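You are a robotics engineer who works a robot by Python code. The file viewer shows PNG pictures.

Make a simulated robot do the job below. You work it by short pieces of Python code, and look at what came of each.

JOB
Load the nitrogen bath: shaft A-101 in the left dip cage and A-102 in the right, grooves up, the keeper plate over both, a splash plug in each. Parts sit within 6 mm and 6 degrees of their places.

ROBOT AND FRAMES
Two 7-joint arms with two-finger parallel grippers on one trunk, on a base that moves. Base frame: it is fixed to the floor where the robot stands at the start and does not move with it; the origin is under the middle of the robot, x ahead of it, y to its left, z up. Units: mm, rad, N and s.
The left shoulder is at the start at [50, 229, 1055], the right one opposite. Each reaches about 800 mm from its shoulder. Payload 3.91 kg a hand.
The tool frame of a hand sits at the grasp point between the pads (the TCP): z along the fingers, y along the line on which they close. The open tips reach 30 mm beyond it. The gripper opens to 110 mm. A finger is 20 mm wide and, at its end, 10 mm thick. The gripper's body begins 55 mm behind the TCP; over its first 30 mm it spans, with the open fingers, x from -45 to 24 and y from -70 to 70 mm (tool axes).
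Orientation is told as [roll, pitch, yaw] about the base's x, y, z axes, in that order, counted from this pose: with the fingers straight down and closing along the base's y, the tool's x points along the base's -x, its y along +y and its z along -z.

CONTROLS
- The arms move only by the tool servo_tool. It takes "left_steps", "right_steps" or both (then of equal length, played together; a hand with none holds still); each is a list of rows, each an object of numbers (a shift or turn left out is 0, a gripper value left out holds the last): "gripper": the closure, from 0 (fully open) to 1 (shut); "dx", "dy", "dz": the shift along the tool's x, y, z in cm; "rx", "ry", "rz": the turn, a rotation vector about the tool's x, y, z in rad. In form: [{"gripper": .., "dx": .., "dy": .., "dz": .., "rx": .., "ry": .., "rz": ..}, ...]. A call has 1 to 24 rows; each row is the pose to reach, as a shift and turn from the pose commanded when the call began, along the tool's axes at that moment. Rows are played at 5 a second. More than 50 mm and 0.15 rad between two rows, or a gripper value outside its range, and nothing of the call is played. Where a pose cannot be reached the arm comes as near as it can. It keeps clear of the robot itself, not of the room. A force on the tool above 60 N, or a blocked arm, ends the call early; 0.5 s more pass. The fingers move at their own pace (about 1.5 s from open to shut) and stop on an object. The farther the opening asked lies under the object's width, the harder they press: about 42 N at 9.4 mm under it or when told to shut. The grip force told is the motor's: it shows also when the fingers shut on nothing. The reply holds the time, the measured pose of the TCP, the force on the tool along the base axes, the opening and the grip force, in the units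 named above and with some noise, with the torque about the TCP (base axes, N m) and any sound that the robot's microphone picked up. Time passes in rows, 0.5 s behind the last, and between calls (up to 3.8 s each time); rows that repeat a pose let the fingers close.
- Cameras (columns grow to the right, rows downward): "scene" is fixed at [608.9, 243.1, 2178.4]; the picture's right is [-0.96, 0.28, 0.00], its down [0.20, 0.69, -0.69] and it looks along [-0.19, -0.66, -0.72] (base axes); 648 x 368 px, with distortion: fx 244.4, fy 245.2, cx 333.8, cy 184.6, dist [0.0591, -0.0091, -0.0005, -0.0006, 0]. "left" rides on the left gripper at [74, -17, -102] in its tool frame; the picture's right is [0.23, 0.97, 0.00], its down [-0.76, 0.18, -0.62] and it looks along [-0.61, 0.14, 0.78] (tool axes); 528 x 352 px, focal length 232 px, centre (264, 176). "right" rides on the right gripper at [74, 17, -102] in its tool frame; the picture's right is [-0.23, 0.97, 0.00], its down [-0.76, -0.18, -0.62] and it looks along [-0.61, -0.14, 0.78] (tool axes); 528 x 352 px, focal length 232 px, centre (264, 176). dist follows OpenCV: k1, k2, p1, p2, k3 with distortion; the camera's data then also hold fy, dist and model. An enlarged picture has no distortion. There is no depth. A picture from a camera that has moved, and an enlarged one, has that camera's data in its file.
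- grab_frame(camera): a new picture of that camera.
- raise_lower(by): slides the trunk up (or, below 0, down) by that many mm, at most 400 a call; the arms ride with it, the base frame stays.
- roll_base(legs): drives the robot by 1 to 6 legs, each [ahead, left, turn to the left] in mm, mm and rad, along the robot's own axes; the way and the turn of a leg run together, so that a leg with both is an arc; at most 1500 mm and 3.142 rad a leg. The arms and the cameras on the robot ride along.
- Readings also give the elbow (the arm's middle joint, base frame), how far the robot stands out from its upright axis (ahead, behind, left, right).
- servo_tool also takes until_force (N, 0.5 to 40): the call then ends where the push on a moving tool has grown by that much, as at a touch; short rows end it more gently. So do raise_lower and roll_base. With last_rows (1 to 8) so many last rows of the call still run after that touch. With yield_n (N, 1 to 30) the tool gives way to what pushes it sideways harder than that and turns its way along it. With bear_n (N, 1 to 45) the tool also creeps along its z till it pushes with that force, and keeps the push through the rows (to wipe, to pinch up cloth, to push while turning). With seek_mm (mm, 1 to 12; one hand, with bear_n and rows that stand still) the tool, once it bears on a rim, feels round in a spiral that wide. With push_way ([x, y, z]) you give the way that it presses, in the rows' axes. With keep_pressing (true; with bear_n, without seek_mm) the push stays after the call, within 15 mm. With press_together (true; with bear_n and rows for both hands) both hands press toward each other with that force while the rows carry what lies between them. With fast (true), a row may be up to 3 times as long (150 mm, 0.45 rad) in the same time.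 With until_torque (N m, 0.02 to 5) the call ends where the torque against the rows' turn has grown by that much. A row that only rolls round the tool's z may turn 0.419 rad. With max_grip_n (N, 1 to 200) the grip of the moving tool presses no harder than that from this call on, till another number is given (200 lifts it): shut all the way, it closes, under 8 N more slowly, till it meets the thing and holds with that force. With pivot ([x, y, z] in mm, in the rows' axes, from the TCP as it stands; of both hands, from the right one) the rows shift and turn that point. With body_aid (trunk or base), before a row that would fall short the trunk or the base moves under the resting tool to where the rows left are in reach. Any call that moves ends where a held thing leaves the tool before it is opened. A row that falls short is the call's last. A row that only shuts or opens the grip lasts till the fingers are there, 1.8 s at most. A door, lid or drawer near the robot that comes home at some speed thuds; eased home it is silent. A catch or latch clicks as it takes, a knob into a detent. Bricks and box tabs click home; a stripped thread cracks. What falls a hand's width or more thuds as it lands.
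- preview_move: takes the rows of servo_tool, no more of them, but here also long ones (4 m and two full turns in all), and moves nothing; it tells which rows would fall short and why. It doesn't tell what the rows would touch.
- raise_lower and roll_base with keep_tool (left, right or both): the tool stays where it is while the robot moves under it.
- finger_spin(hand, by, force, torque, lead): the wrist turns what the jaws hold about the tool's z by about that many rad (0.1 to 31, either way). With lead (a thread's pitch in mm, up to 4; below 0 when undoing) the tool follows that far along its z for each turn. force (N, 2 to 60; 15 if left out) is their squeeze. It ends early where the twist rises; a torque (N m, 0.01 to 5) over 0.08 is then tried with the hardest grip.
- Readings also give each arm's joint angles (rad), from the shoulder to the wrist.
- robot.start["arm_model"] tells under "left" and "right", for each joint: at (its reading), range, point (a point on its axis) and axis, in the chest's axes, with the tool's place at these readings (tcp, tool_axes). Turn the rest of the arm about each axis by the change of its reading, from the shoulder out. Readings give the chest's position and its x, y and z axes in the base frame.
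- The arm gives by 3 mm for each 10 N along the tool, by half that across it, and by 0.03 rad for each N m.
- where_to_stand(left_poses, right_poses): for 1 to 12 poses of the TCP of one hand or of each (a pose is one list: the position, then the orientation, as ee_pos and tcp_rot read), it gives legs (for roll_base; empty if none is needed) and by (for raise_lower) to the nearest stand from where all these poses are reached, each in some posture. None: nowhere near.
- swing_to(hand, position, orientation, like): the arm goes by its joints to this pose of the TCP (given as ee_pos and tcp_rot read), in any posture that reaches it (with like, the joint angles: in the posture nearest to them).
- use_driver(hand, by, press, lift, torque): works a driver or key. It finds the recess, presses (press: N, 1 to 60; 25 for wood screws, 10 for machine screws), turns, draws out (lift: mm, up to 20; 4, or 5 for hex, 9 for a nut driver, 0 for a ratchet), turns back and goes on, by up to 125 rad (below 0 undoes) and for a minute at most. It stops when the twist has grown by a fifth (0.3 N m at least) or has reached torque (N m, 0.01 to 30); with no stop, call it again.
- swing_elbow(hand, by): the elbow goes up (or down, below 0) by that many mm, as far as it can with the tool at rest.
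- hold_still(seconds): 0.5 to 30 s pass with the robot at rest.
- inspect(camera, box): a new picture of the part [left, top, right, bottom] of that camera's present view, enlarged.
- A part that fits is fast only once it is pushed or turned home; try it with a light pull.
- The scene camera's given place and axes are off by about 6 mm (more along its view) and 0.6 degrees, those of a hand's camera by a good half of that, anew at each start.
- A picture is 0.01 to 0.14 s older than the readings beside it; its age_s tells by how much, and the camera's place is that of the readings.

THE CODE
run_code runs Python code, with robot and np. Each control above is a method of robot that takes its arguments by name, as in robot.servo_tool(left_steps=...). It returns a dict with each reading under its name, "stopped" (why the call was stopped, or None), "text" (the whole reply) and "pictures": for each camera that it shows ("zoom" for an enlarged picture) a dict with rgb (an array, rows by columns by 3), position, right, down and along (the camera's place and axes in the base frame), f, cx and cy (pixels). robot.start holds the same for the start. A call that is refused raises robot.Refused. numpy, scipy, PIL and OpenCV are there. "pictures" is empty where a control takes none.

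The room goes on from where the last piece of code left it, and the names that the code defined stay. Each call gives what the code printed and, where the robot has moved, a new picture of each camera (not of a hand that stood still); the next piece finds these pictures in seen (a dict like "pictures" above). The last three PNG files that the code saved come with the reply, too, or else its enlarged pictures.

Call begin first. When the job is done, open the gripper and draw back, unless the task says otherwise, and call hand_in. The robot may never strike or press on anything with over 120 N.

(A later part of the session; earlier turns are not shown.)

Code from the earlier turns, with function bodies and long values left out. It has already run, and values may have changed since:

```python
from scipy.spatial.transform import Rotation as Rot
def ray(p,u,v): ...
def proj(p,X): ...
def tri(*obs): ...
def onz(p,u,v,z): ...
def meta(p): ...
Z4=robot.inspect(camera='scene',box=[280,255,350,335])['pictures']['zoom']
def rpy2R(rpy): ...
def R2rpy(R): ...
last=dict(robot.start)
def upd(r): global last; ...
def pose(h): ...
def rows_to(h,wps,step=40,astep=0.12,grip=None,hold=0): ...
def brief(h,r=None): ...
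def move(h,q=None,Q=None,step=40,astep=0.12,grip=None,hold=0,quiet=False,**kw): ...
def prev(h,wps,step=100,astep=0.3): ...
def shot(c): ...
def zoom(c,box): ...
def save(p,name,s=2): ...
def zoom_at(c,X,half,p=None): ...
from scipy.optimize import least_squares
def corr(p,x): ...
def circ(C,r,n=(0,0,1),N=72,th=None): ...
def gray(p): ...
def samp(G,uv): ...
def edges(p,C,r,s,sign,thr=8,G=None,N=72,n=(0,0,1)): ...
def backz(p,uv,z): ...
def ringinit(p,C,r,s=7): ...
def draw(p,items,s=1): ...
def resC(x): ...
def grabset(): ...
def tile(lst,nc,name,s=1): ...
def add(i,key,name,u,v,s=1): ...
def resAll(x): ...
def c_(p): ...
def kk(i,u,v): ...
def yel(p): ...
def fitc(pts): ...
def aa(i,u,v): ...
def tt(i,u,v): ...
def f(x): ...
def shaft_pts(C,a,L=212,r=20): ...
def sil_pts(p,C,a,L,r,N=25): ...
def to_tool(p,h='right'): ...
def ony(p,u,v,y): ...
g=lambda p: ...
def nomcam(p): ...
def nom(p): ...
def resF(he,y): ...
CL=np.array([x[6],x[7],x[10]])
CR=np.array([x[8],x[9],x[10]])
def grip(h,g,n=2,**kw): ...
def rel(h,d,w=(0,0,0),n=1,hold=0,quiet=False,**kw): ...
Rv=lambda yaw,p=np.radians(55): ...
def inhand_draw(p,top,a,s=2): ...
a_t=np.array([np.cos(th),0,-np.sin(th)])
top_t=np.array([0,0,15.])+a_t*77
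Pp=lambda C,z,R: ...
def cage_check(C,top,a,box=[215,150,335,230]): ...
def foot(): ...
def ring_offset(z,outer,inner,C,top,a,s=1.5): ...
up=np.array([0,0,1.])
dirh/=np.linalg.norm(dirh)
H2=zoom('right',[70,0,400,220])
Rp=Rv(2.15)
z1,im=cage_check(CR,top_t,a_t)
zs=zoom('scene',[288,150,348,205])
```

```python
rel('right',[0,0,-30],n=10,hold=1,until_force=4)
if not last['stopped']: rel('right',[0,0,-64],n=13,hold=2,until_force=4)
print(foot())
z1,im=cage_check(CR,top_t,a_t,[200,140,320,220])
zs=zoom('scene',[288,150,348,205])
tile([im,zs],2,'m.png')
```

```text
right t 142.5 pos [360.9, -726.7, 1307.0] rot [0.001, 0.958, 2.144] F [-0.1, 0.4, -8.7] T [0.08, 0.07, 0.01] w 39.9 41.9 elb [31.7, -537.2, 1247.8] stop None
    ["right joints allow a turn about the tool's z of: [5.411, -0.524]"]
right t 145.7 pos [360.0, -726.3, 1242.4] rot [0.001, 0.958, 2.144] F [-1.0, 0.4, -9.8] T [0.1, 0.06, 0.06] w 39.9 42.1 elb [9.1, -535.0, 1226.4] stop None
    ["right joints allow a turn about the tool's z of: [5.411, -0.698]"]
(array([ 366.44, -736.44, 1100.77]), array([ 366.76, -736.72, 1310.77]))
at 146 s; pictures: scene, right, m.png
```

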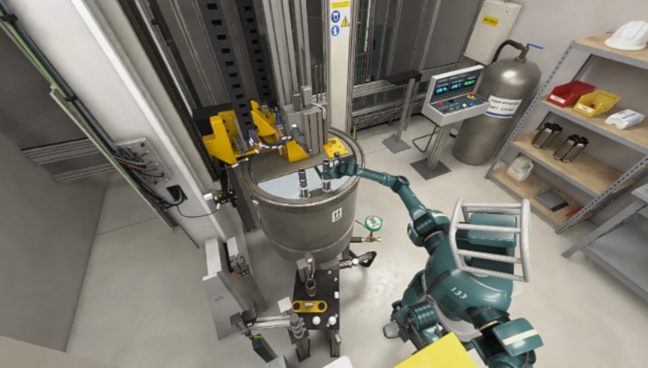

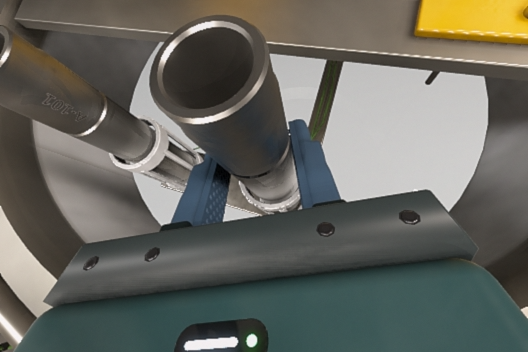

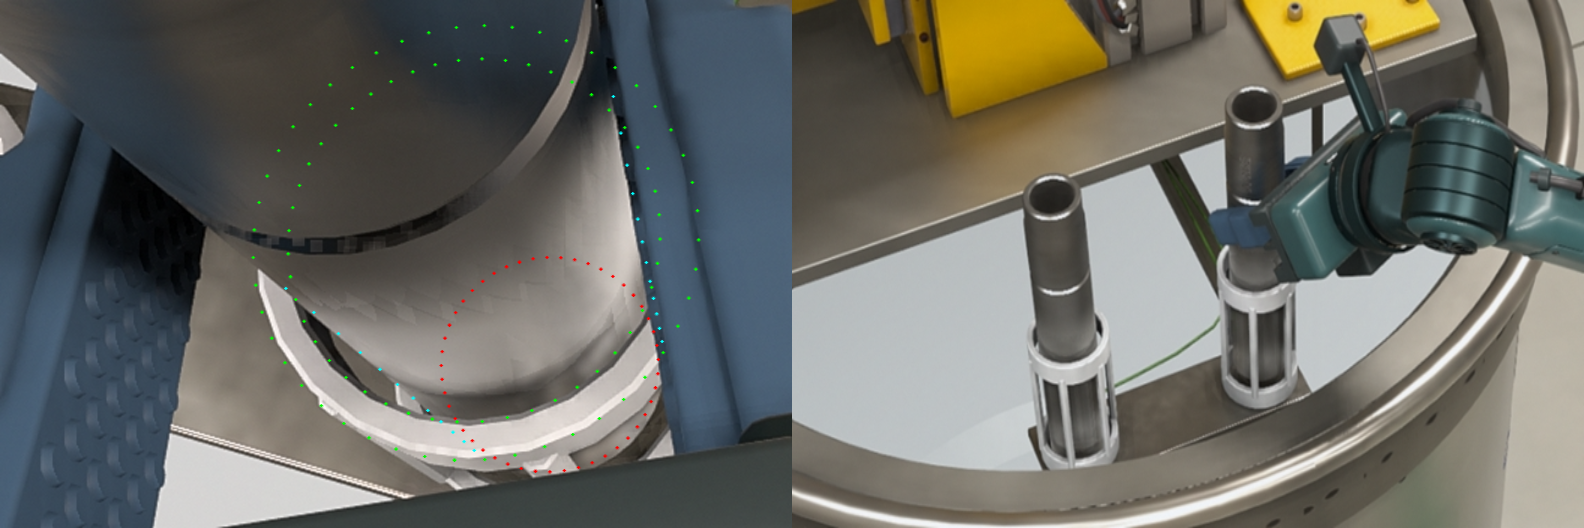

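```python
d=ring_offset(z1,[(259,285),(282,352),(355,428),(465,460),(570,430),(655,362)],[(294,305),(320,358),(390,408),(465,423),(560,394),(645,322)],CR,top_t,a_t);print(d)
if np.linalg.norm(d)<2.5:
    rel('right',[d[0],d[1],-6],n=2,hold=2,until_force=5);print(foot())
    rel('right',[0,0,-18],n=12,until_force=6);print(foot())
    r=upd(robot.hold_still(seconds=0.6));brief('right')
    z1,im=cage_check(CR,top_t,a_t,[200,140,320,220])
    zs=zoom('scene',[288,150,348,205])
    tile([im,zs],2,'m.png')
```

```text
ring [ 366.92 -737.44] shaft [ 366.   -737.3  1182.97] axis [  0.2   -0.07 100.  ] res [-0.34 -0.3  -0.19  0.03 -0.54 -0.08  0.39  0.66  0.21  0.09 -0.41  0.89]
[ 0.92 -0.15]
right t 146.7 pos [363.2, -728.5, 1237.2] rot [0.002, 0.958, 2.144] F [0.6, -0.3, -9.9] T [0.07, 0.07, 0.01] w 39.9 42.3 elb [12.7, -534.3, 1224.5] stop None
    ["right joints allow a turn about the tool's z of: [5.411, -0.698]"]
(array([ 369.56, -738.69, 1095.57]), array([ 369.98, -738.9 , 1305.57]))
right t 149.3 pos [361.5, -728.9, 1227.4] rot [0.001, 0.964, 2.146] F [0.5, -0.7, -5.6] T [-0.04, -0.01, 0.01] w 39.9 41.7 elb [7.0, -527.5, 1219.8] stop stopped in row 11 (right hand): the force on the tool changed by as much as was asked; the commanded pose now lies on the row's line, as far along as the tool got
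    ["right joints allow a turn about the tool's z of: [5.411, -0.698]", "stopped in row 11 (right hand): the force on the tool changed by as much as was asked; the commanded pose now lies on the row's line, as far along as the tool got"]
(array([ 368.42, -739.74, 1085.85]), array([ 368.06, -738.96, 1295.85]))
right t 149.9 pos [361.5, -729.0, 1227.4] rot [0.001, 0.963, 2.146] F [0.2, -1.4, -5.1] T [-0.03, -0.01, 0.0] w 39.9 42.5 elb [7.0, -527.5, 1219.8] stop None
at 150 s; pictures: scene, right, m.png
```

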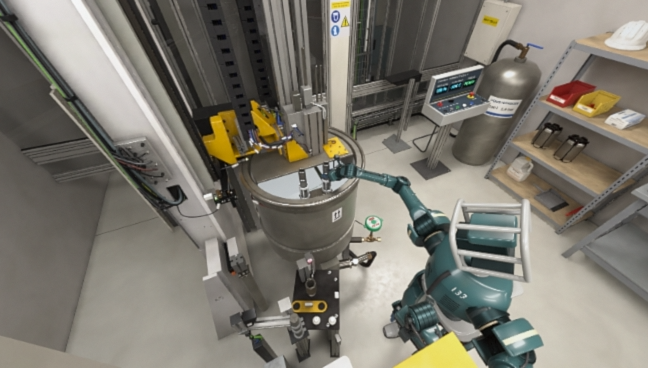

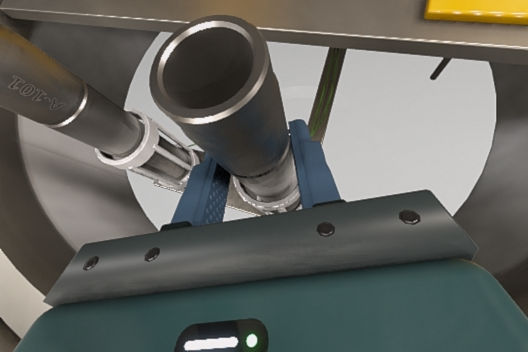

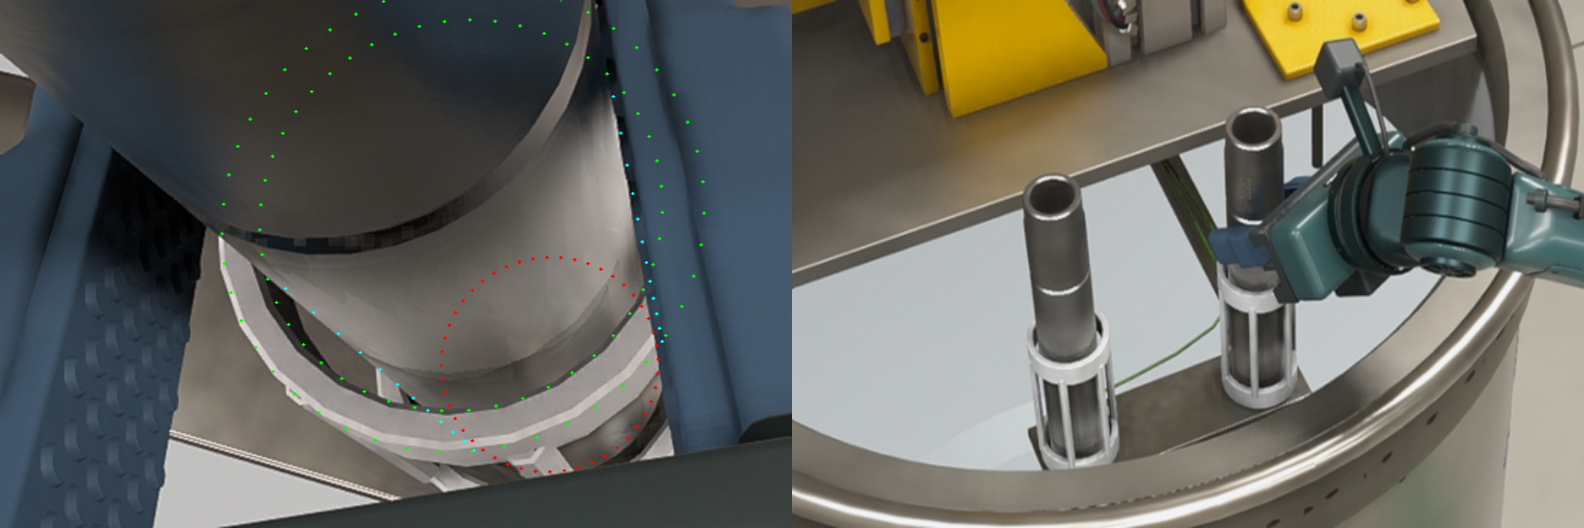

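```python
d=ring_offset(z1,[(220,260),(243,338),(325,417),(440,446),(550,418),(652,340)],[(254,272),(283,338),(355,395),(440,411),(540,383),(642,296)],CR,top_t,a_t);print(d)
```

```text
ring [ 367.91 -737.2 ] shaft [ 367.22 -737.96 1182.97] axis [ -0.04   0.51 100.  ] res [-0.38  0.02 -0.26 -0.48 -0.78  0.06  0.4   0.67  0.51  0.14 -0.24  1.16]
[0.69 0.76]
at 150 s; pictures: none, as the robot has not moved
```

```python
rel('right',[0,0,-1.0],n=1,hold=2)
grip('right',0.55,2);grip('right',0.3,1)
tz=Rp[:,2].copy();tz[2]=0;tz/=np.linalg.norm(tz)
rel('right',-tz*60+[0,0,45],n=5)
move('right',[400,-620,1350],Rv(1.9,0.85),hold=3)
W=[zoom_at('right',[436,-727,1280],135)]
move('right',[420,-660,1375],Rv(1.75,0.7),hold=3)
W.append(zoom_at('right',[436,-727,1280],135))
tile(W,2,'m.png',1.5)
```

```text
right t 150.6 pos [361.7, -727.0, 1227.6] rot [0.003, 0.963, 2.146] F [-0.6, -1.8, -4.9] T [-0.1, -0.01, -0.03] w 39.9 41.7 elb [6.4, -531.1, 1221.7] stop None
    ["right joints allow a turn about the tool's z of: [5.411, -0.698]"]
right t 152.9 pos [361.7, -727.3, 1227.3] rot [0.002, 0.957, 2.146] F [0.6, -1.2, -0.5] T [0.01, -0.01, 0.01] w 49.9 0.1 elb [9.3, -529.8, 1222.8] stop None
    ["right joints allow a turn about the tool's z of: [5.411, -0.698]"]
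right t 153.7 pos [361.5, -727.2, 1227.1] rot [-0.007, 0.965, 2.136] F [0.6, -0.4, 0.6] T [-0.02, 0.0, 0.0] w 76.7 0.1 elb [5.6, -530.9, 1219.8] stop None
    ["right joints allow a turn about the tool's z of: [5.411, -0.698]"]
right t 155.1 pos [329.9, -679.1, 1269.1] rot [-0.007, 0.965, 2.136] F [-0.2, -0.9, 0.1] T [0.0, -0.02, -0.02] w 76.7 0.0 elb [-3.8, -525.0, 1209.7] stop None
    ["right joints allow a turn about the tool's z of: [5.585, -0.698]"]
right t 156.7 pos [398.6, -617.3, 1352.1] rot [0.003, 0.848, 1.908] F [-0.5, -1.1, 0.2] T [-0.04, -0.04, 0.01] w 76.7 0.0 elb [95.1, -535.5, 1325.8] stop None
    ["right joints allow a turn about the tool's z of: [5.061, -1.047]"]
right t 157.9 pos [420.7, -660.1, 1374.9] rot [0.001, 0.701, 1.75] F [-1.6, 0.5, -0.9] T [0.01, -0.02, -0.02] w 76.7 0.0 elb [136.6, -511.3, 1370.0] stop None
    ["right joints allow a turn about the tool's z of: [5.061, -0.873]"]
at 158 s; pictures: scene, right, m.png
```

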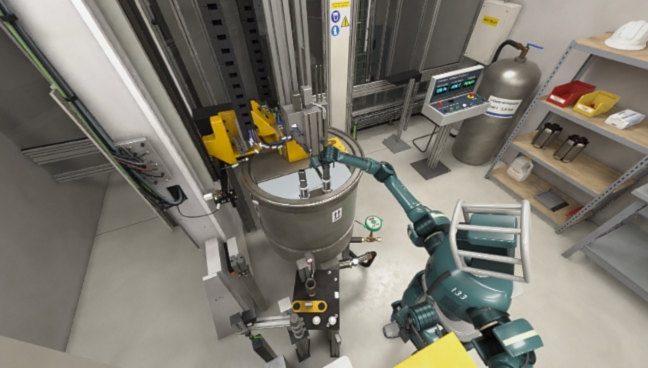

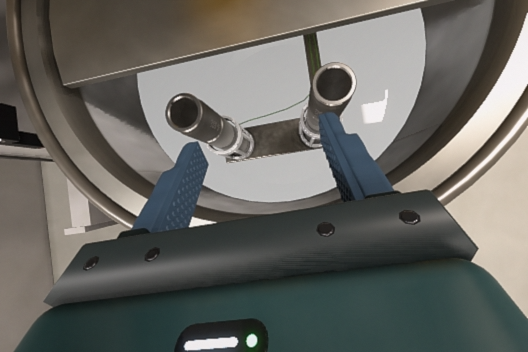

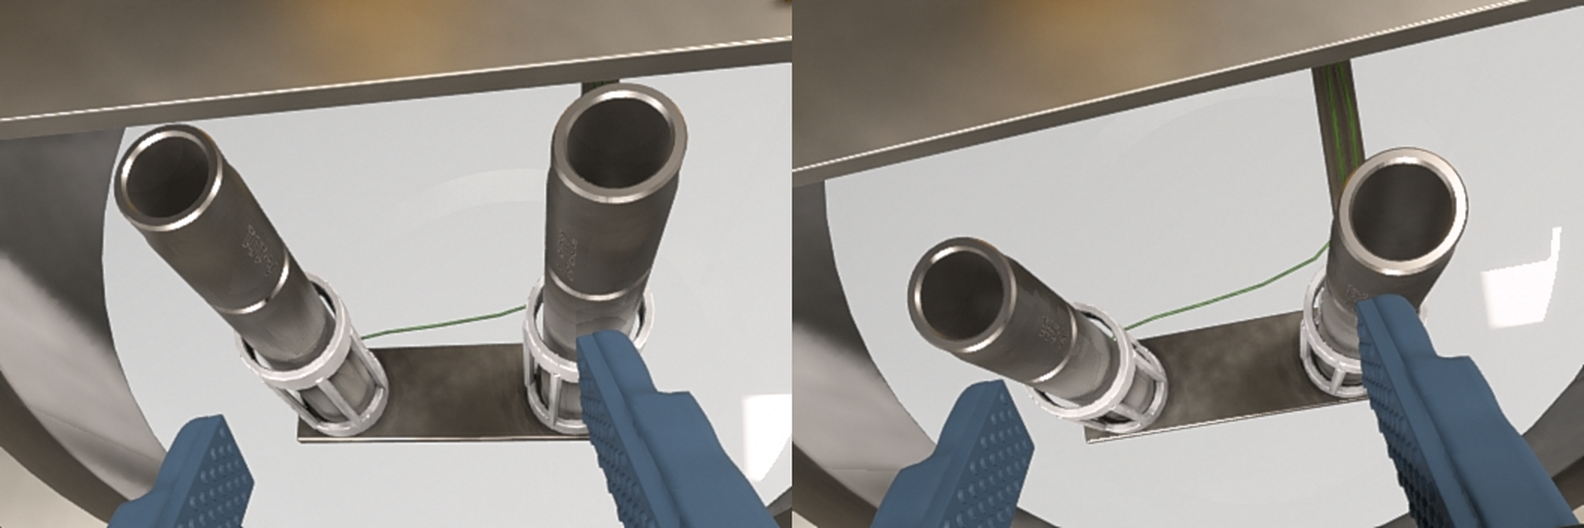

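```python
def fit_top(p,C,show=None,s=2.0):
    G=gray(p);c=np.array(C,float)
    for it in range(3):
        e=edges(p,c-[0,0,1],14.4,s if it==0 else 1.0,+1,thr=10,G=G)
        P=backz(p,e,c[2]-1)
        f=lambda x:np.r_[np.linalg.norm(P[:,:2]-x[:2],axis=1)-x[2]]
        r=least_squares(f,np.r_[c[:2],14.4],loss='cauchy',f_scale=0.2);c[:2]=r.x[:2]
    if show is not None: show+=[(e,(255,0,0)),(proj(p,circ(c-[0,0,1],19,N=48)),(0,255,0))]
    return c,r.x[2],len(e)
ims=[]
for w in W:
    p=c_(w);sh=[]
    a=fit_top(p,[CL[0],CL[1],1295.5],sh);b=fit_top(p,[CR[0],CR[1],1295.5],sh);print(a,b,np.linalg.norm(a[0]-b[0]))
    ims.append(draw(p,sh,1.5))
tile(ims,2,'m.png')
```

```text
(array([ 506.35, -717.89, 1295.5 ]), np.float64(14.68006969132733), 26) (array([ 366.21, -739.4 , 1295.5 ]), np.float64(14.589328387231157), 64) 141.77717761066944
(array([ 505.75, -716.93, 1295.5 ]), np.float64(14.458223910941323), 69) (array([ 367.19, -735.54, 1295.5 ]), np.float64(14.624382411718106), 53) 139.80525613628132
at 158 s; pictures: m.png
```

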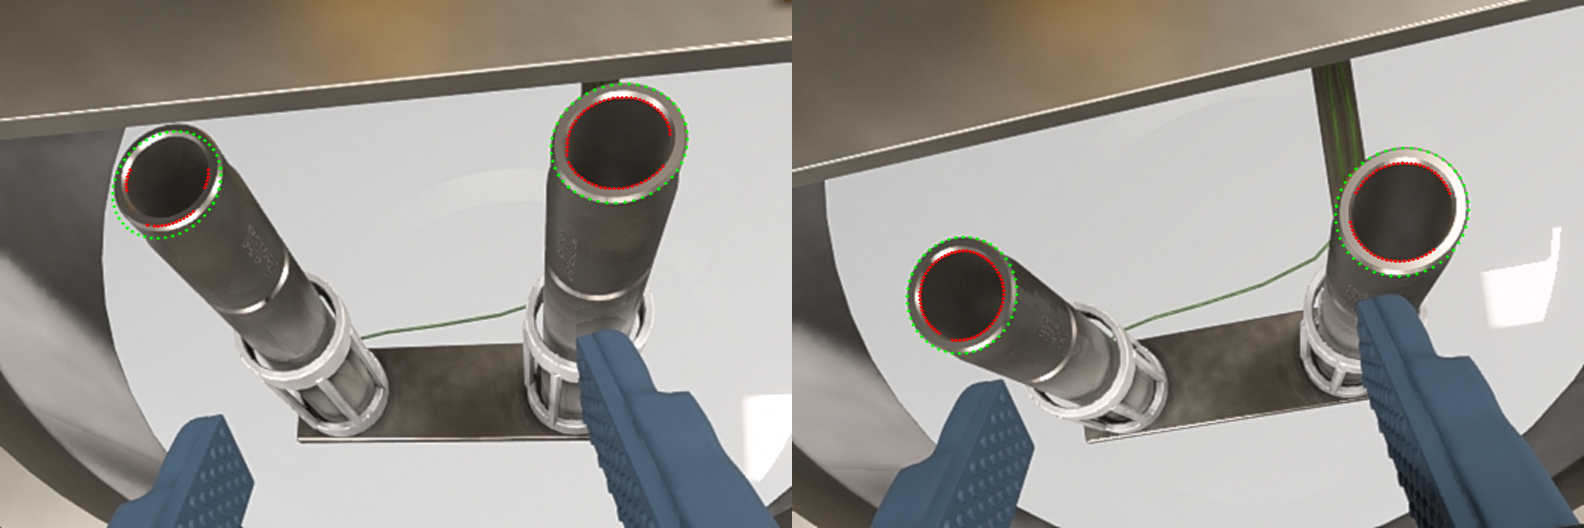

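```python
KC=np.array([613.8,-245.2,704.5]);kb=np.arctan2(-41.1,135);ka=np.array([np.cos(kb),np.sin(kb),0]);kl=np.cross(up,ka)
h2=c_(H2)
for a in [(48,192),(107,318)]:
    for b in [(150,215),(198,195),(213,245),(165,268)]:
        X,e=tri((h2,a[0]/2,a[1]/2),(Z4,*b));print(a,b,X,e,round((X-KC)@ka),round((X-KC)@kl))
move('right',[400,-520,1380],Rv(1.75,0.6))
move('right',[420,-340,1280],Rv(1.3,0.1))
r=upd(robot.raise_lower(by=-260));brief('right');brief('left')
```

```text
(48, 192) (150, 215) [ 741.5  -209.7   995.38] [2.1, 2.1] 112 71
(48, 192) (198, 195) [ 699.81 -218.19 1013.75] [13.7, 13.7] 74 51
(48, 192) (213, 245) [ 706.65 -193.24  996.38] [34.2, 34.2] 74 77
(48, 192) (165, 268) [ 749.43 -183.48  975.88] [23.6, 23.6] 112 99
(107, 318) (150, 215) [ 733.97 -206.94  971.73] [12.5, 12.5] 104 72
(107, 318) (198, 195) [ 694.15 -215.66  992.33] [1.5, 1.5] 68 52
(107, 318) (213, 245) [ 702.45 -189.5   969.48] [21.0, 21.0] 69 79
(107, 318) (165, 268) [ 743.7  -179.35  946.01] [7.8, 7.8] 105 101
right t 159.1 pos [400.1, -521.0, 1378.9] rot [0.002, 0.607, 1.752] F [0.6, -0.2, -0.2] T [0.04, 0.0, -0.03] w 76.7 0.1 elb [119.8, -501.7, 1410.3] stop None
    ["right joints allow a turn about the tool's z of: [4.538, -1.396]"]
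right t 160.9 pos [421.9, -339.2, 1281.2] rot [0.005, 0.093, 1.297] F [0.5, 0.3, -0.3] T [0.02, -0.01, 0.03] w 76.7 0.1 elb [177.4, -477.6, 1417.9] stop None
    ["right joints allow a turn about the tool's z of: [3.665, -2.269]"]
right t 164.6 pos [422.0, -339.1, 1022.7] rot [0.006, 0.093, 1.297] F [0.0, 0.0, 0.2] T [0.0, 0.01, -0.01] w 76.7 0.1 elb [173.4, -477.8, 1163.3] stop None
left t 164.6 pos [319.7, 109.6, 990.6] rot [0.0, -0.002, 0.294] F [0.2, 0.7, -0.3] T [-0.01, 0.02, 0.02] w 110.2 0.0 elb [294.0, 399.4, 1110.3] stop None
at 165 s; pictures: scene, right, left
```

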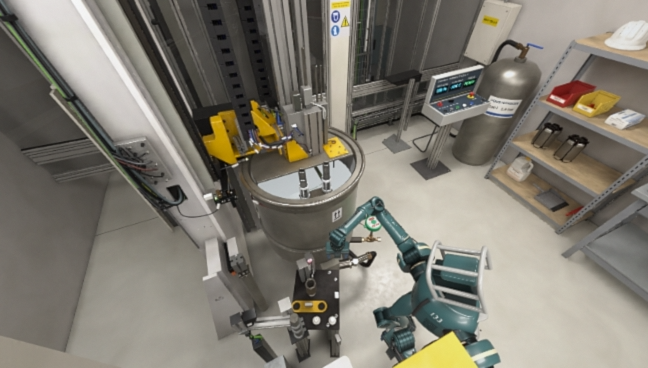

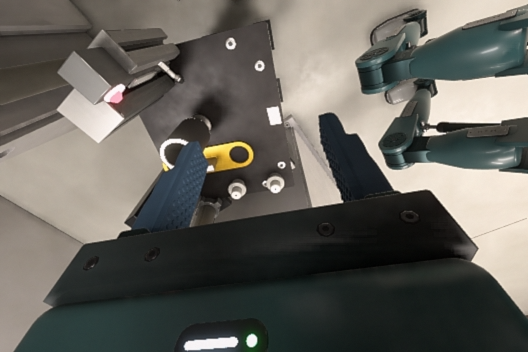

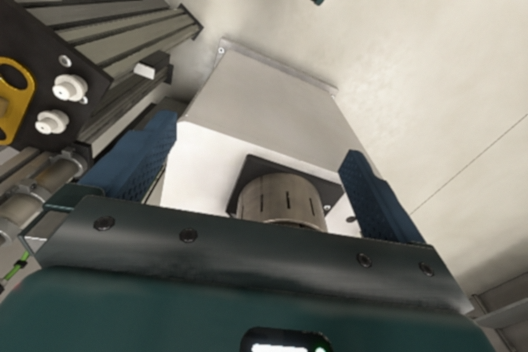

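```python
RK=rpy2R([0,np.radians(50),kb+np.pi]);PK=np.array([KC[0],KC[1],728.])-6*ka-13*RK[:,2]
RK2=rpy2R([0,np.radians(50),np.pi/2]);KC2=np.array([490,-275,704.5]);PK2=np.array([490,-269,728.])-13*RK2[:,2]
print(PK,PK2)
prev('right',[([470,-220,900],RK),(PK-60*ka+[0,0,50],RK),(PK,RK),(PK+[0,0,60],RK),(PK-125*ka+[0,0,110],RK),(PK2+[0,0,110],RK2),(PK2,RK2)],step=100,astep=0.3)
```

```text
[ 598.53 -240.55  736.36] [ 490.   -259.04  736.36]
19 every row is in reach
at 165 s; pictures: scene
```

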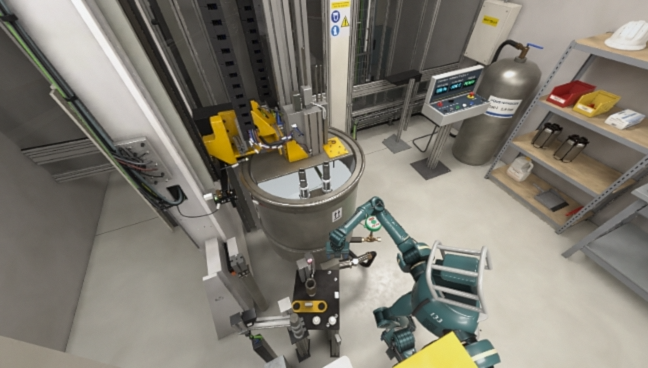

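```python
move('right',[470,-220,900],RK,grip=0.69)
move('right',PK-50*ka+[0,0,45],RK,step=25,hold=3)
def keeper_items(p,C,a):
    l=np.cross(up,a);it=[]
    for sg in (1,-1):
        it.append((proj(p,circ(C+sg*70*a,21,N=36)),(255,0,0)))
    it.append((proj(p,np.array([C+i*21.6*a+j*6*l+[0,0,k] for i in (1,-1) for j in (1,-1) for k in (0,37.5)])),(0,0,255)))
    return it
z=c_(zoom('right',[130,40,400,220]));save(draw(z,keeper_items(z,KC,ka),2),'m.png',1)
```

```text
right t 168.2 pos [472.1, -220.0, 898.0] rot [0.0, 0.877, 2.851] F [0.2, 0.1, 0.9] T [0.01, -0.02, -0.02] w 34.3 0.1 elb [248.3, -442.2, 1136.3] stop None
    ["right joints allow a turn about the tool's z of: [5.934, -1.92]"]
right t 170.1 pos [548.1, -224.7, 781.7] rot [-0.002, 0.876, 2.842] F [0.0, -0.2, 1.4] T [0.04, 0.0, 0.0] w 34.3 0.1 elb [295.0, -417.8, 1054.1] stop None
    ["right joints allow a turn about the tool's z of: [5.76, -2.094]"]
at 170 s; pictures: scene, right, m.png
```

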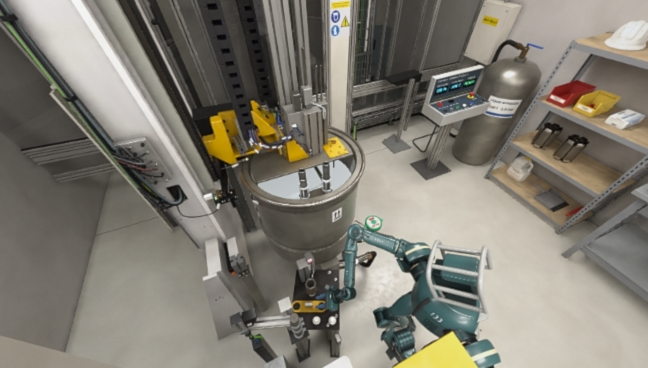

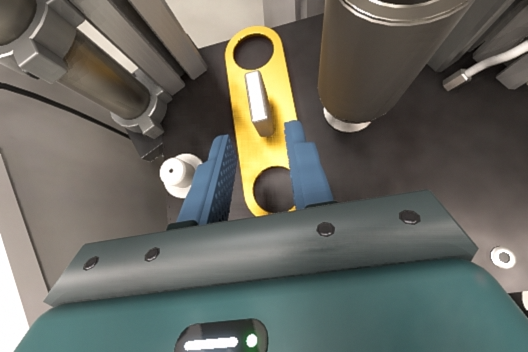

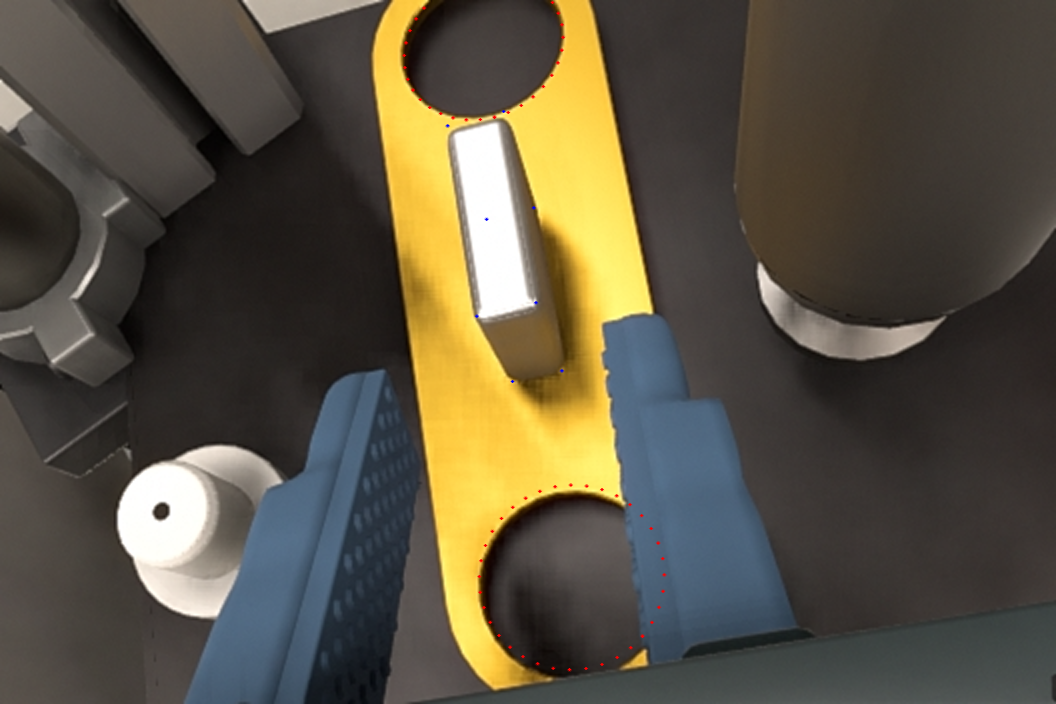

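```python
move('right',PK-15*ka+[0,0,12],RK,step=10,until_force=4)
if not last['stopped']: move('right',PK,RK,step=4,hold=2,until_force=4)
if not last['stopped']:
    k0=shot('right')
    grip('right',0.85,1);grip('right',1.0,3)
    rel('right',[0,0,12],n=4,hold=3,until_force=12)
    k1=shot('right');tile([k0,k1],2,'m.png',1.5)
```

```text
right t 172.7 pos [583.8, -237.4, 750.3] rot [-0.001, 0.866, 2.84] F [0.0, -0.5, 1.5] T [0.03, 0.02, 0.0] w 34.3 0.1 elb [306.7, -406.2, 1035.2] stop None
    ["right joints allow a turn about the tool's z of: [5.76, -2.094]"]
right t 174.4 pos [600.1, -242.2, 734.9] rot [0.001, 0.875, 2.849] F [-0.1, 0.0, 0.3] T [0.01, -0.01, 0.0] w 34.3 0.1 elb [308.5, -398.8, 1025.1] stop None
    ["right joints allow a turn about the tool's z of: [5.934, -1.92]"]
right t 175.1 pos [599.9, -241.9, 734.9] rot [0.0, 0.876, 2.851] F [0.2, 1.5, 2.2] T [-0.02, -0.03, -0.02] w 16.4 0.4 elb [311.8, -400.6, 1022.5] stop None
    ["right joints allow a turn about the tool's z of: [5.934, -1.92]"]
right t 176.1 pos [599.8, -241.8, 734.9] rot [0.0, 0.878, 2.851] F [-0.1, -0.2, 2.9] T [-0.02, -0.04, -0.01] w 13.8 42.5 elb [311.8, -400.6, 1022.5] stop None
    ["right joints allow a turn about the tool's z of: [5.934, -1.92]"]
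right t 177.7 pos [599.8, -240.1, 746.2] rot [-0.001, 0.876, 2.85] F [0.2, 0.5, -3.6] T [0.02, 0.06, -0.03] w 13.8 42.0 elb [307.8, -400.0, 1031.0] stop None
    ["right joints allow a turn about the tool's z of: [5.934, -1.92]"]
at 178 s; pictures: scene, right, m.png
```

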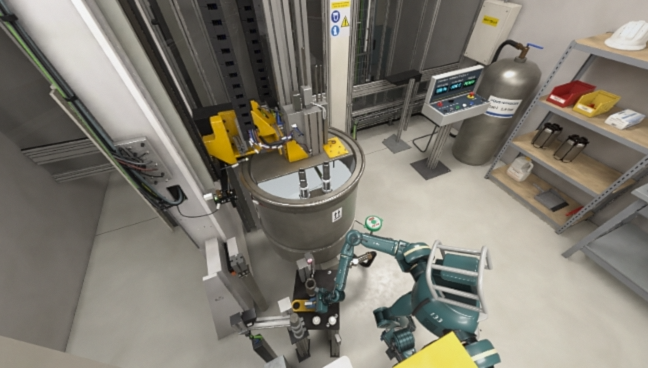

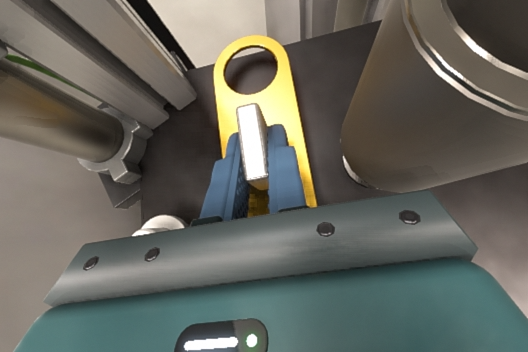

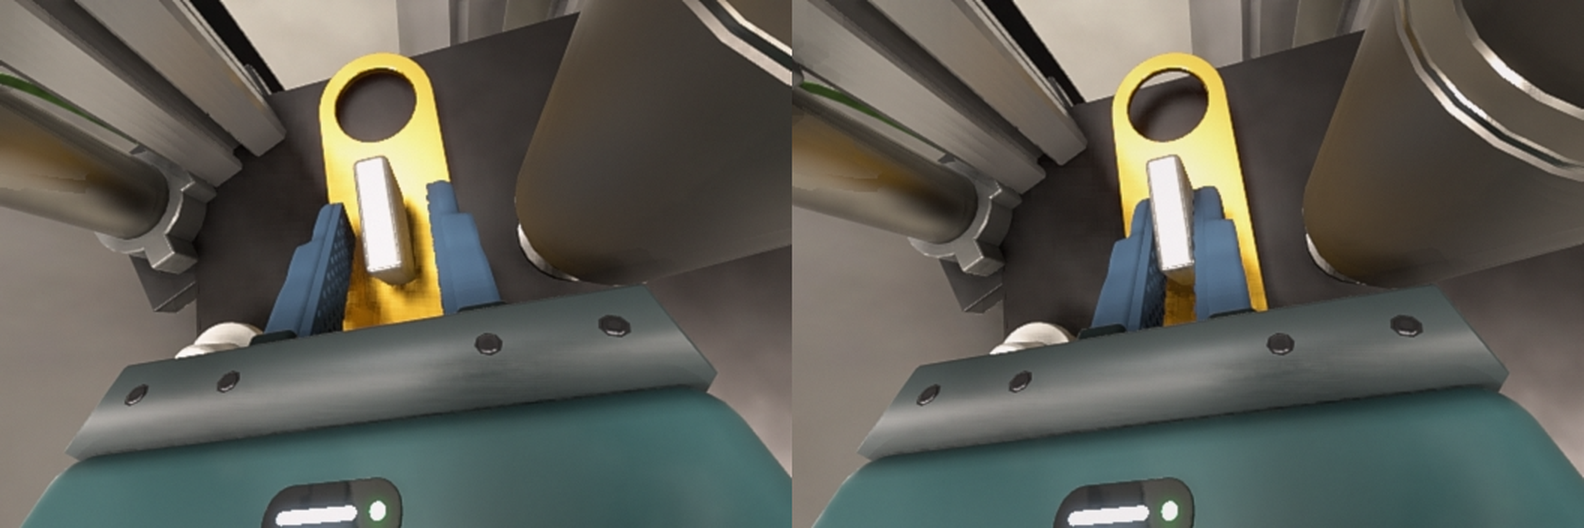

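```python
move('right',PK-15*ka+[0,0,55],RK,step=15,until_force=8)
if not last['stopped']:
    move('right',PK-135*ka+[0,0,140],RK,step=25)
    move('right',PK2+[-10,20,140],RK2,step=25,astep=0.09)
    move('right',PK2+[0,0,40],RK2,step=20,hold=2)
    print(last['right_joint angles'])
```

```text
right t 180.0 pos [583.0, -237.1, 792.5] rot [-0.001, 0.876, 2.85] F [0.1, -0.2, -3.4] T [0.03, 0.03, 0.0] w 13.8 42.1 elb [297.5, -415.6, 1054.3] stop None
    ["right joints allow a turn about the tool's z of: [5.934, -1.92]"]
right t 182.2 pos [470.1, -201.8, 877.4] rot [-0.001, 0.87, 2.845] F [-0.2, -0.4, -4.3] T [0.02, 0.05, 0.01] w 13.8 42.1 elb [270.2, -433.6, 1100.5] stop None
    ["right joints allow a turn about the tool's z of: [5.934, -2.094]"]
right t 185.7 pos [481.5, -237.8, 875.2] rot [0.004, 0.874, 1.573] F [0.6, 0.8, -3.9] T [0.03, 0.02, 0.0] w 13.8 41.4 elb [332.0, -318.5, 1124.0] stop None
    ["right joints allow a turn about the tool's z of: [3.491, -2.443]"]
right t 187.5 pos [488.5, -260.0, 776.0] rot [0.001, 0.874, 1.574] F [0.4, -0.3, -4.3] T [0.05, -0.04, -0.03] w 13.8 41.8 elb [342.6, -317.6, 1067.0] stop None
    ["right joints allow a turn about the tool's z of: [3.491, -2.443]"]
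[1.759, 0.34, -2.264, 1.517, 1.415, -1.749, -0.445]
at 188 s; pictures: scene, right
```

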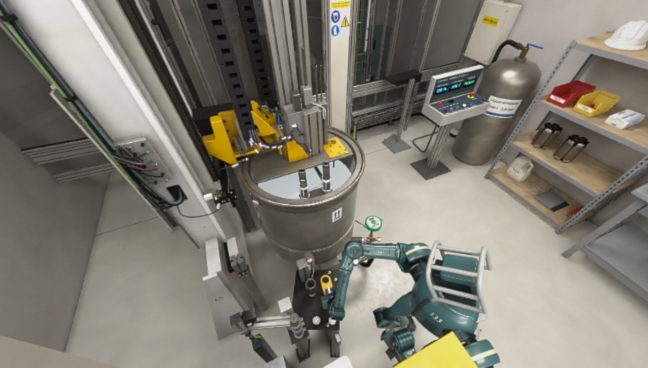

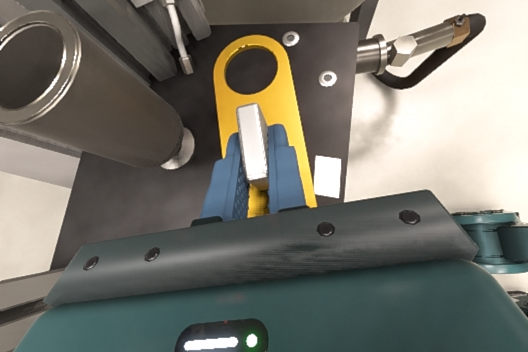

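```python
move('right',PK2+[0,0,8],RK2,step=8,until_force=3)
if not last['stopped']: rel('right',[0,0,-14],n=12,until_force=3.5)
Pd,Rd=pose('right')
if abs(Pd[2]-735.5)<3.5:
    grip('right',0.7,2)
    rel('right',[0,15,70],n=4)
    RE=Rv(np.pi)
    move('right',[440,-275,830],RE,step=25,grip=0.4,hold=3)
    E1=zoom('right',[100,0,430,220])
```

```text
right t 189.2 pos [490.3, -258.9, 743.9] rot [0.003, 0.871, 1.565] F [0.4, -0.2, -4.5] T [0.05, 0.01, -0.01] w 13.8 41.7 elb [350.7, -309.5, 1043.6] stop None
    ["right joints allow a turn about the tool's z of: [3.491, -2.443]"]
right t 192.0 pos [490.2, -257.4, 734.4] rot [0.0, 0.88, 1.566] F [0.8, 0.5, -3.4] T [-0.05, -0.03, -0.01] w 13.8 41.8 elb [351.6, -304.4, 1039.2] stop stopped in row 11 (right hand): the force on the tool changed by as much as was asked; the commanded pose now lies on the row's line, as far along as the tool got
    ["right joints allow a turn about the tool's z of: [3.491, -2.443]", "stopped in row 11 (right hand): the force on the tool changed by as much as was asked; the commanded pose now lies on the row's line, as far along as the tool got"]
right t 193.1 pos [490.1, -257.6, 734.6] rot [-0.004, 0.871, 1.563] F [0.6, 0.1, 0.8] T [0.02, 0.0, 0.04] w 32.7 0.0 elb [349.4, -306.3, 1039.4] stop None
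    ["right joints allow a turn about the tool's z of: [3.491, -2.443]"]
right t 194.4 pos [488.3, -244.5, 803.9] rot [-0.003, 0.868, 1.562] F [-0.7, -0.5, -0.4] T [-0.03, -0.02, 0.01] w 32.7 0.1 elb [344.1, -315.1, 1077.1] stop None
    ["right joints allow a turn about the tool's z of: [3.491, -2.443]"]
right t 197.9 pos [442.0, -273.9, 829.7] rot [0.009, 0.964, -3.134] F [0.6, 0.9, 0.0] T [-0.02, 0.02, -0.02] w 65.7 0.1 elb [149.4, -524.4, 1027.6] stop None
    ["right joints allow a turn about the tool's z of: [4.712, -1.571]"]
at 198 s; pictures: scene, right, 265_zoom.png
```

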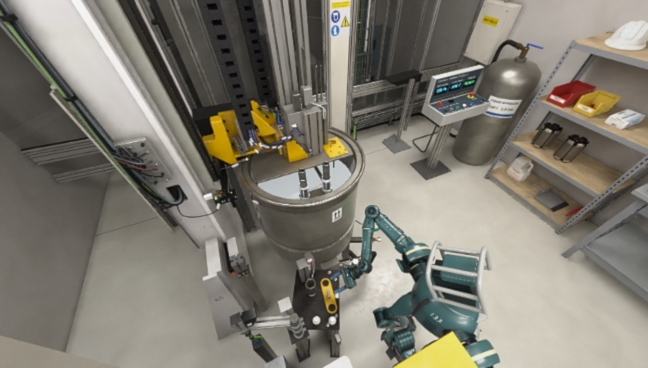

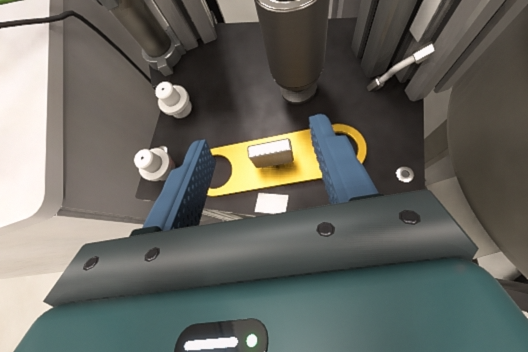

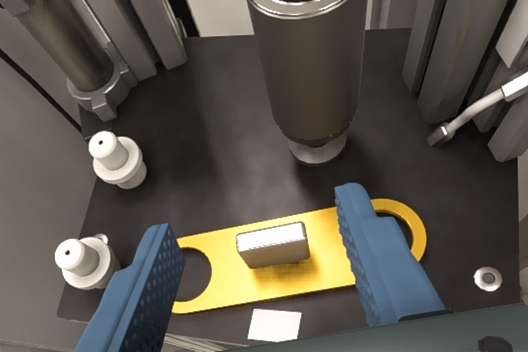

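```python
def keeper_model(R=30,r=21):
    P=[];N=[]
    for sg in (1,-1):
        for t in np.linspace(0,2*np.pi,48,endpoint=False):
            n=np.array([np.cos(t),np.sin(t),0]);P.append([sg*70,0,0]+r*n);N.append(-n)
        for t in np.linspace(-np.pi/2,np.pi/2,25):
            n=np.array([sg*np.cos(t),np.sin(t),0]);P.append([sg*70,0,0]+R*n);N.append(n)
        for xx in np.arange(-66,67,4.):
            P.append([xx,sg*R,0]);N.append([0,sg,0])
    return np.array(P),np.array(N,float)
def fit_keeper(p,C,Rk,free=(0,1,5),R=30,r=21,its=(4,2,1.2),show=None):
    G=yel(p);Pm,Nm=keeper_model(R,r);x=np.zeros(6)
    T=lambda x,P:C+x[:3]+P@(Rk@Rot.from_rotvec(x[3:]).as_matrix()).T
    for s in its:
        ts=np.arange(-s-.3,s+.31,0.1);uv=np.stack([proj(p,T(x,Pm+t*Nm)) for t in ts],1);I=samp(G,uv)
        g=I[:,:-6]-I[:,6:];ok=~np.isnan(g).any(1);g=np.nan_to_num(g);k=g.argmax(1)
        # use only edges whose side wall is hidden from the camera
        Pw=T(x,Pm);Nw=Nm@(Rk@Rot.from_rotvec(x[3:]).as_matrix()).T;v=p['position']-Pw;v/=np.linalg.norm(v,axis=1)[:,None]
        ok&=(g.max(1)>25)&(k>0)&(k<g.shape[1]-1)&((v*Nw).sum(1)<0.12)&(np.nan_to_num(I[:,-1])>-12)
        e=uv[np.arange(len(k)),k+3][ok];nn=uv[ok,-1]-uv[ok,0];sc=np.linalg.norm(nn,axis=1)/(ts[-1]-ts[0])
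        tn=np.cross(up,Nm[ok]);tt_=proj(p,T(x,Pm[ok]+tn*.5))-proj(p,T(x,Pm[ok]-tn*.5));n2=np.c_[-tt_[:,1],tt_[:,0]];n2/=np.linalg.norm(n2,axis=1)[:,None]
        def f(y):
            xx=x.copy();xx[list(free)]=y
            return np.r_[((proj(p,T(xx,Pm[ok]))-e)*n2).sum(1)/sc,xx[3:5]*10]
        rr=least_squares(f,x[list(free)],loss='cauchy',f_scale=0.25,x_scale='jac');x[list(free)]=rr.x
    if show is not None: show+=[(proj(p,T(x,Pm)),(0,0,255)),(e,(255,0,0))]
    print('keeper fit',x[:3],x[3:]*1000,'n',ok.sum(),'med res',np.median(np.abs(rr.fun)))
    return C+x[:3],Rk@Rot.from_rotvec(x[3:]).as_matrix()
Rz=lambda a:Rot.from_rotvec([0,0,a]).as_matrix()
sh=[];Ck,Rk=fit_keeper(c_(E1),KC2,Rz(np.pi/2),show=sh);print(Ck,np.degrees(np.arctan2(Rk[1,0],Rk[0,0])))
save(draw(E1,sh,2),'m.png',1)
```

```text
keeper fit [1.79 2.36 0.  ] [ 0.    0.   -8.97] n 35 med res 0.16633210409833865
[ 491.79 -272.64  704.5 ] 89.4859660753825
at 198 s; pictures: m.png
```

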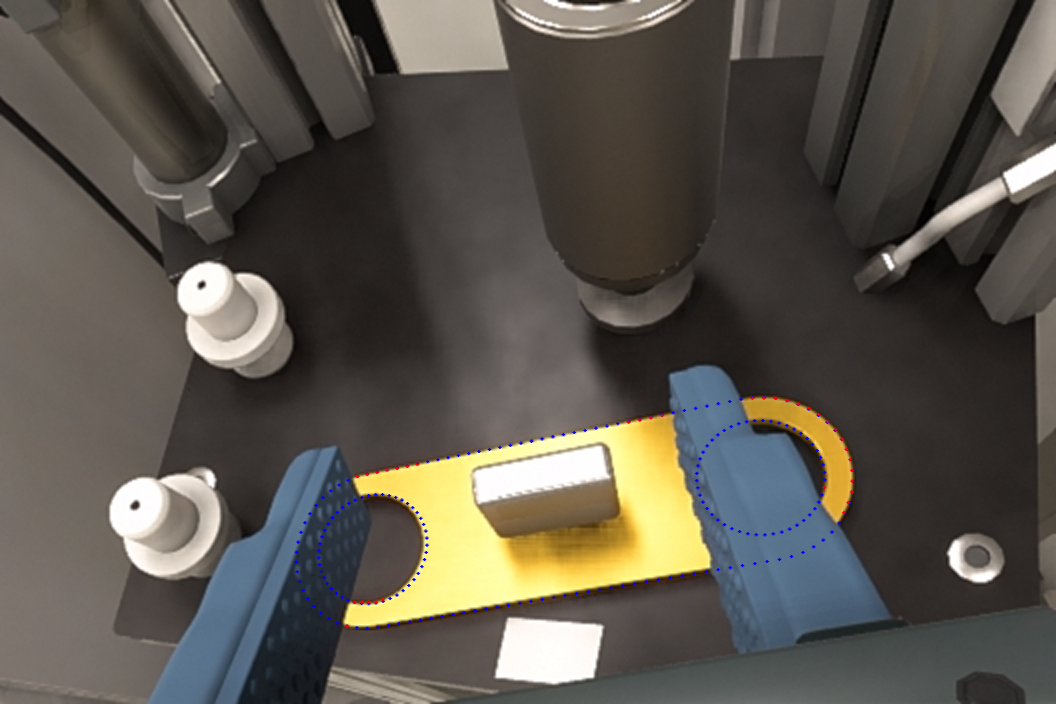

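```python
RE=Rv(np.pi-0.009);PE=np.array([Ck[0],Ck[1],730.])-12*RE[:,2]
move('right',PE+[-12,0,22],RE,step=15,hold=2,until_force=4)
if not last['stopped']: move('right',PE,RE,step=4,hold=2,until_force=4)
if not last['stopped']:
    k0=shot('right')
    grip('right',0.55,1);grip('right',1.0,3)
    k1=shot('right');PEg,REg=pose('right')
    rel('right',[0,0,25],n=6,hold=3,until_force=12)
    k2=shot('right');tile([k0,k1,k2],2,'m.png',1.5)
```

```text
right t 201.6 pos [470.9, -271.6, 759.1] rot [0.004, 0.955, 3.133] F [-0.1, 1.3, -0.1] T [0.04, -0.02, 0.01] w 65.7 0.2 elb [190.0, -504.0, 1007.6] stop None
    ["right joints allow a turn about the tool's z of: [6.283, -1.745]"]
right t 203.6 pos [480.5, -272.5, 738.3] rot [-0.012, 0.956, 3.121] F [0.3, -0.3, -0.4] T [0.0, 0.01, 0.0] w 65.7 0.0 elb [199.3, -500.7, 998.4] stop None
    ["right joints allow a turn about the tool's z of: [6.283, -1.92]"]
right t 204.2 pos [480.4, -272.5, 738.2] rot [-0.012, 0.956, 3.121] F [-0.3, -0.5, -0.1] T [0.03, 0.01, -0.04] w 49.9 0.1 elb [199.3, -500.7, 998.4] stop None
    ["right joints allow a turn about the tool's z of: [6.283, -1.92]"]
right t 205.2 pos [480.2, -272.6, 738.4] rot [-0.012, 0.956, 3.123] F [-1.4, 0.9, -0.7] T [-0.03, -0.08, -0.02] w 43.9 41.7 elb [200.8, -499.3, 999.3] stop None
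    ["right joints allow a turn about the tool's z of: [6.283, -1.92]"]
right t 207.2 pos [480.5, -274.0, 761.9] rot [-0.008, 0.961, 3.128] F [-0.3, -0.3, -4.4] T [0.04, 0.05, 0.02] w 43.9 41.7 elb [193.8, -503.3, 1007.2] stop None
    ["right joints allow a turn about the tool's z of: [6.283, -1.745]"]
at 207 s; pictures: scene, right, m.png
```

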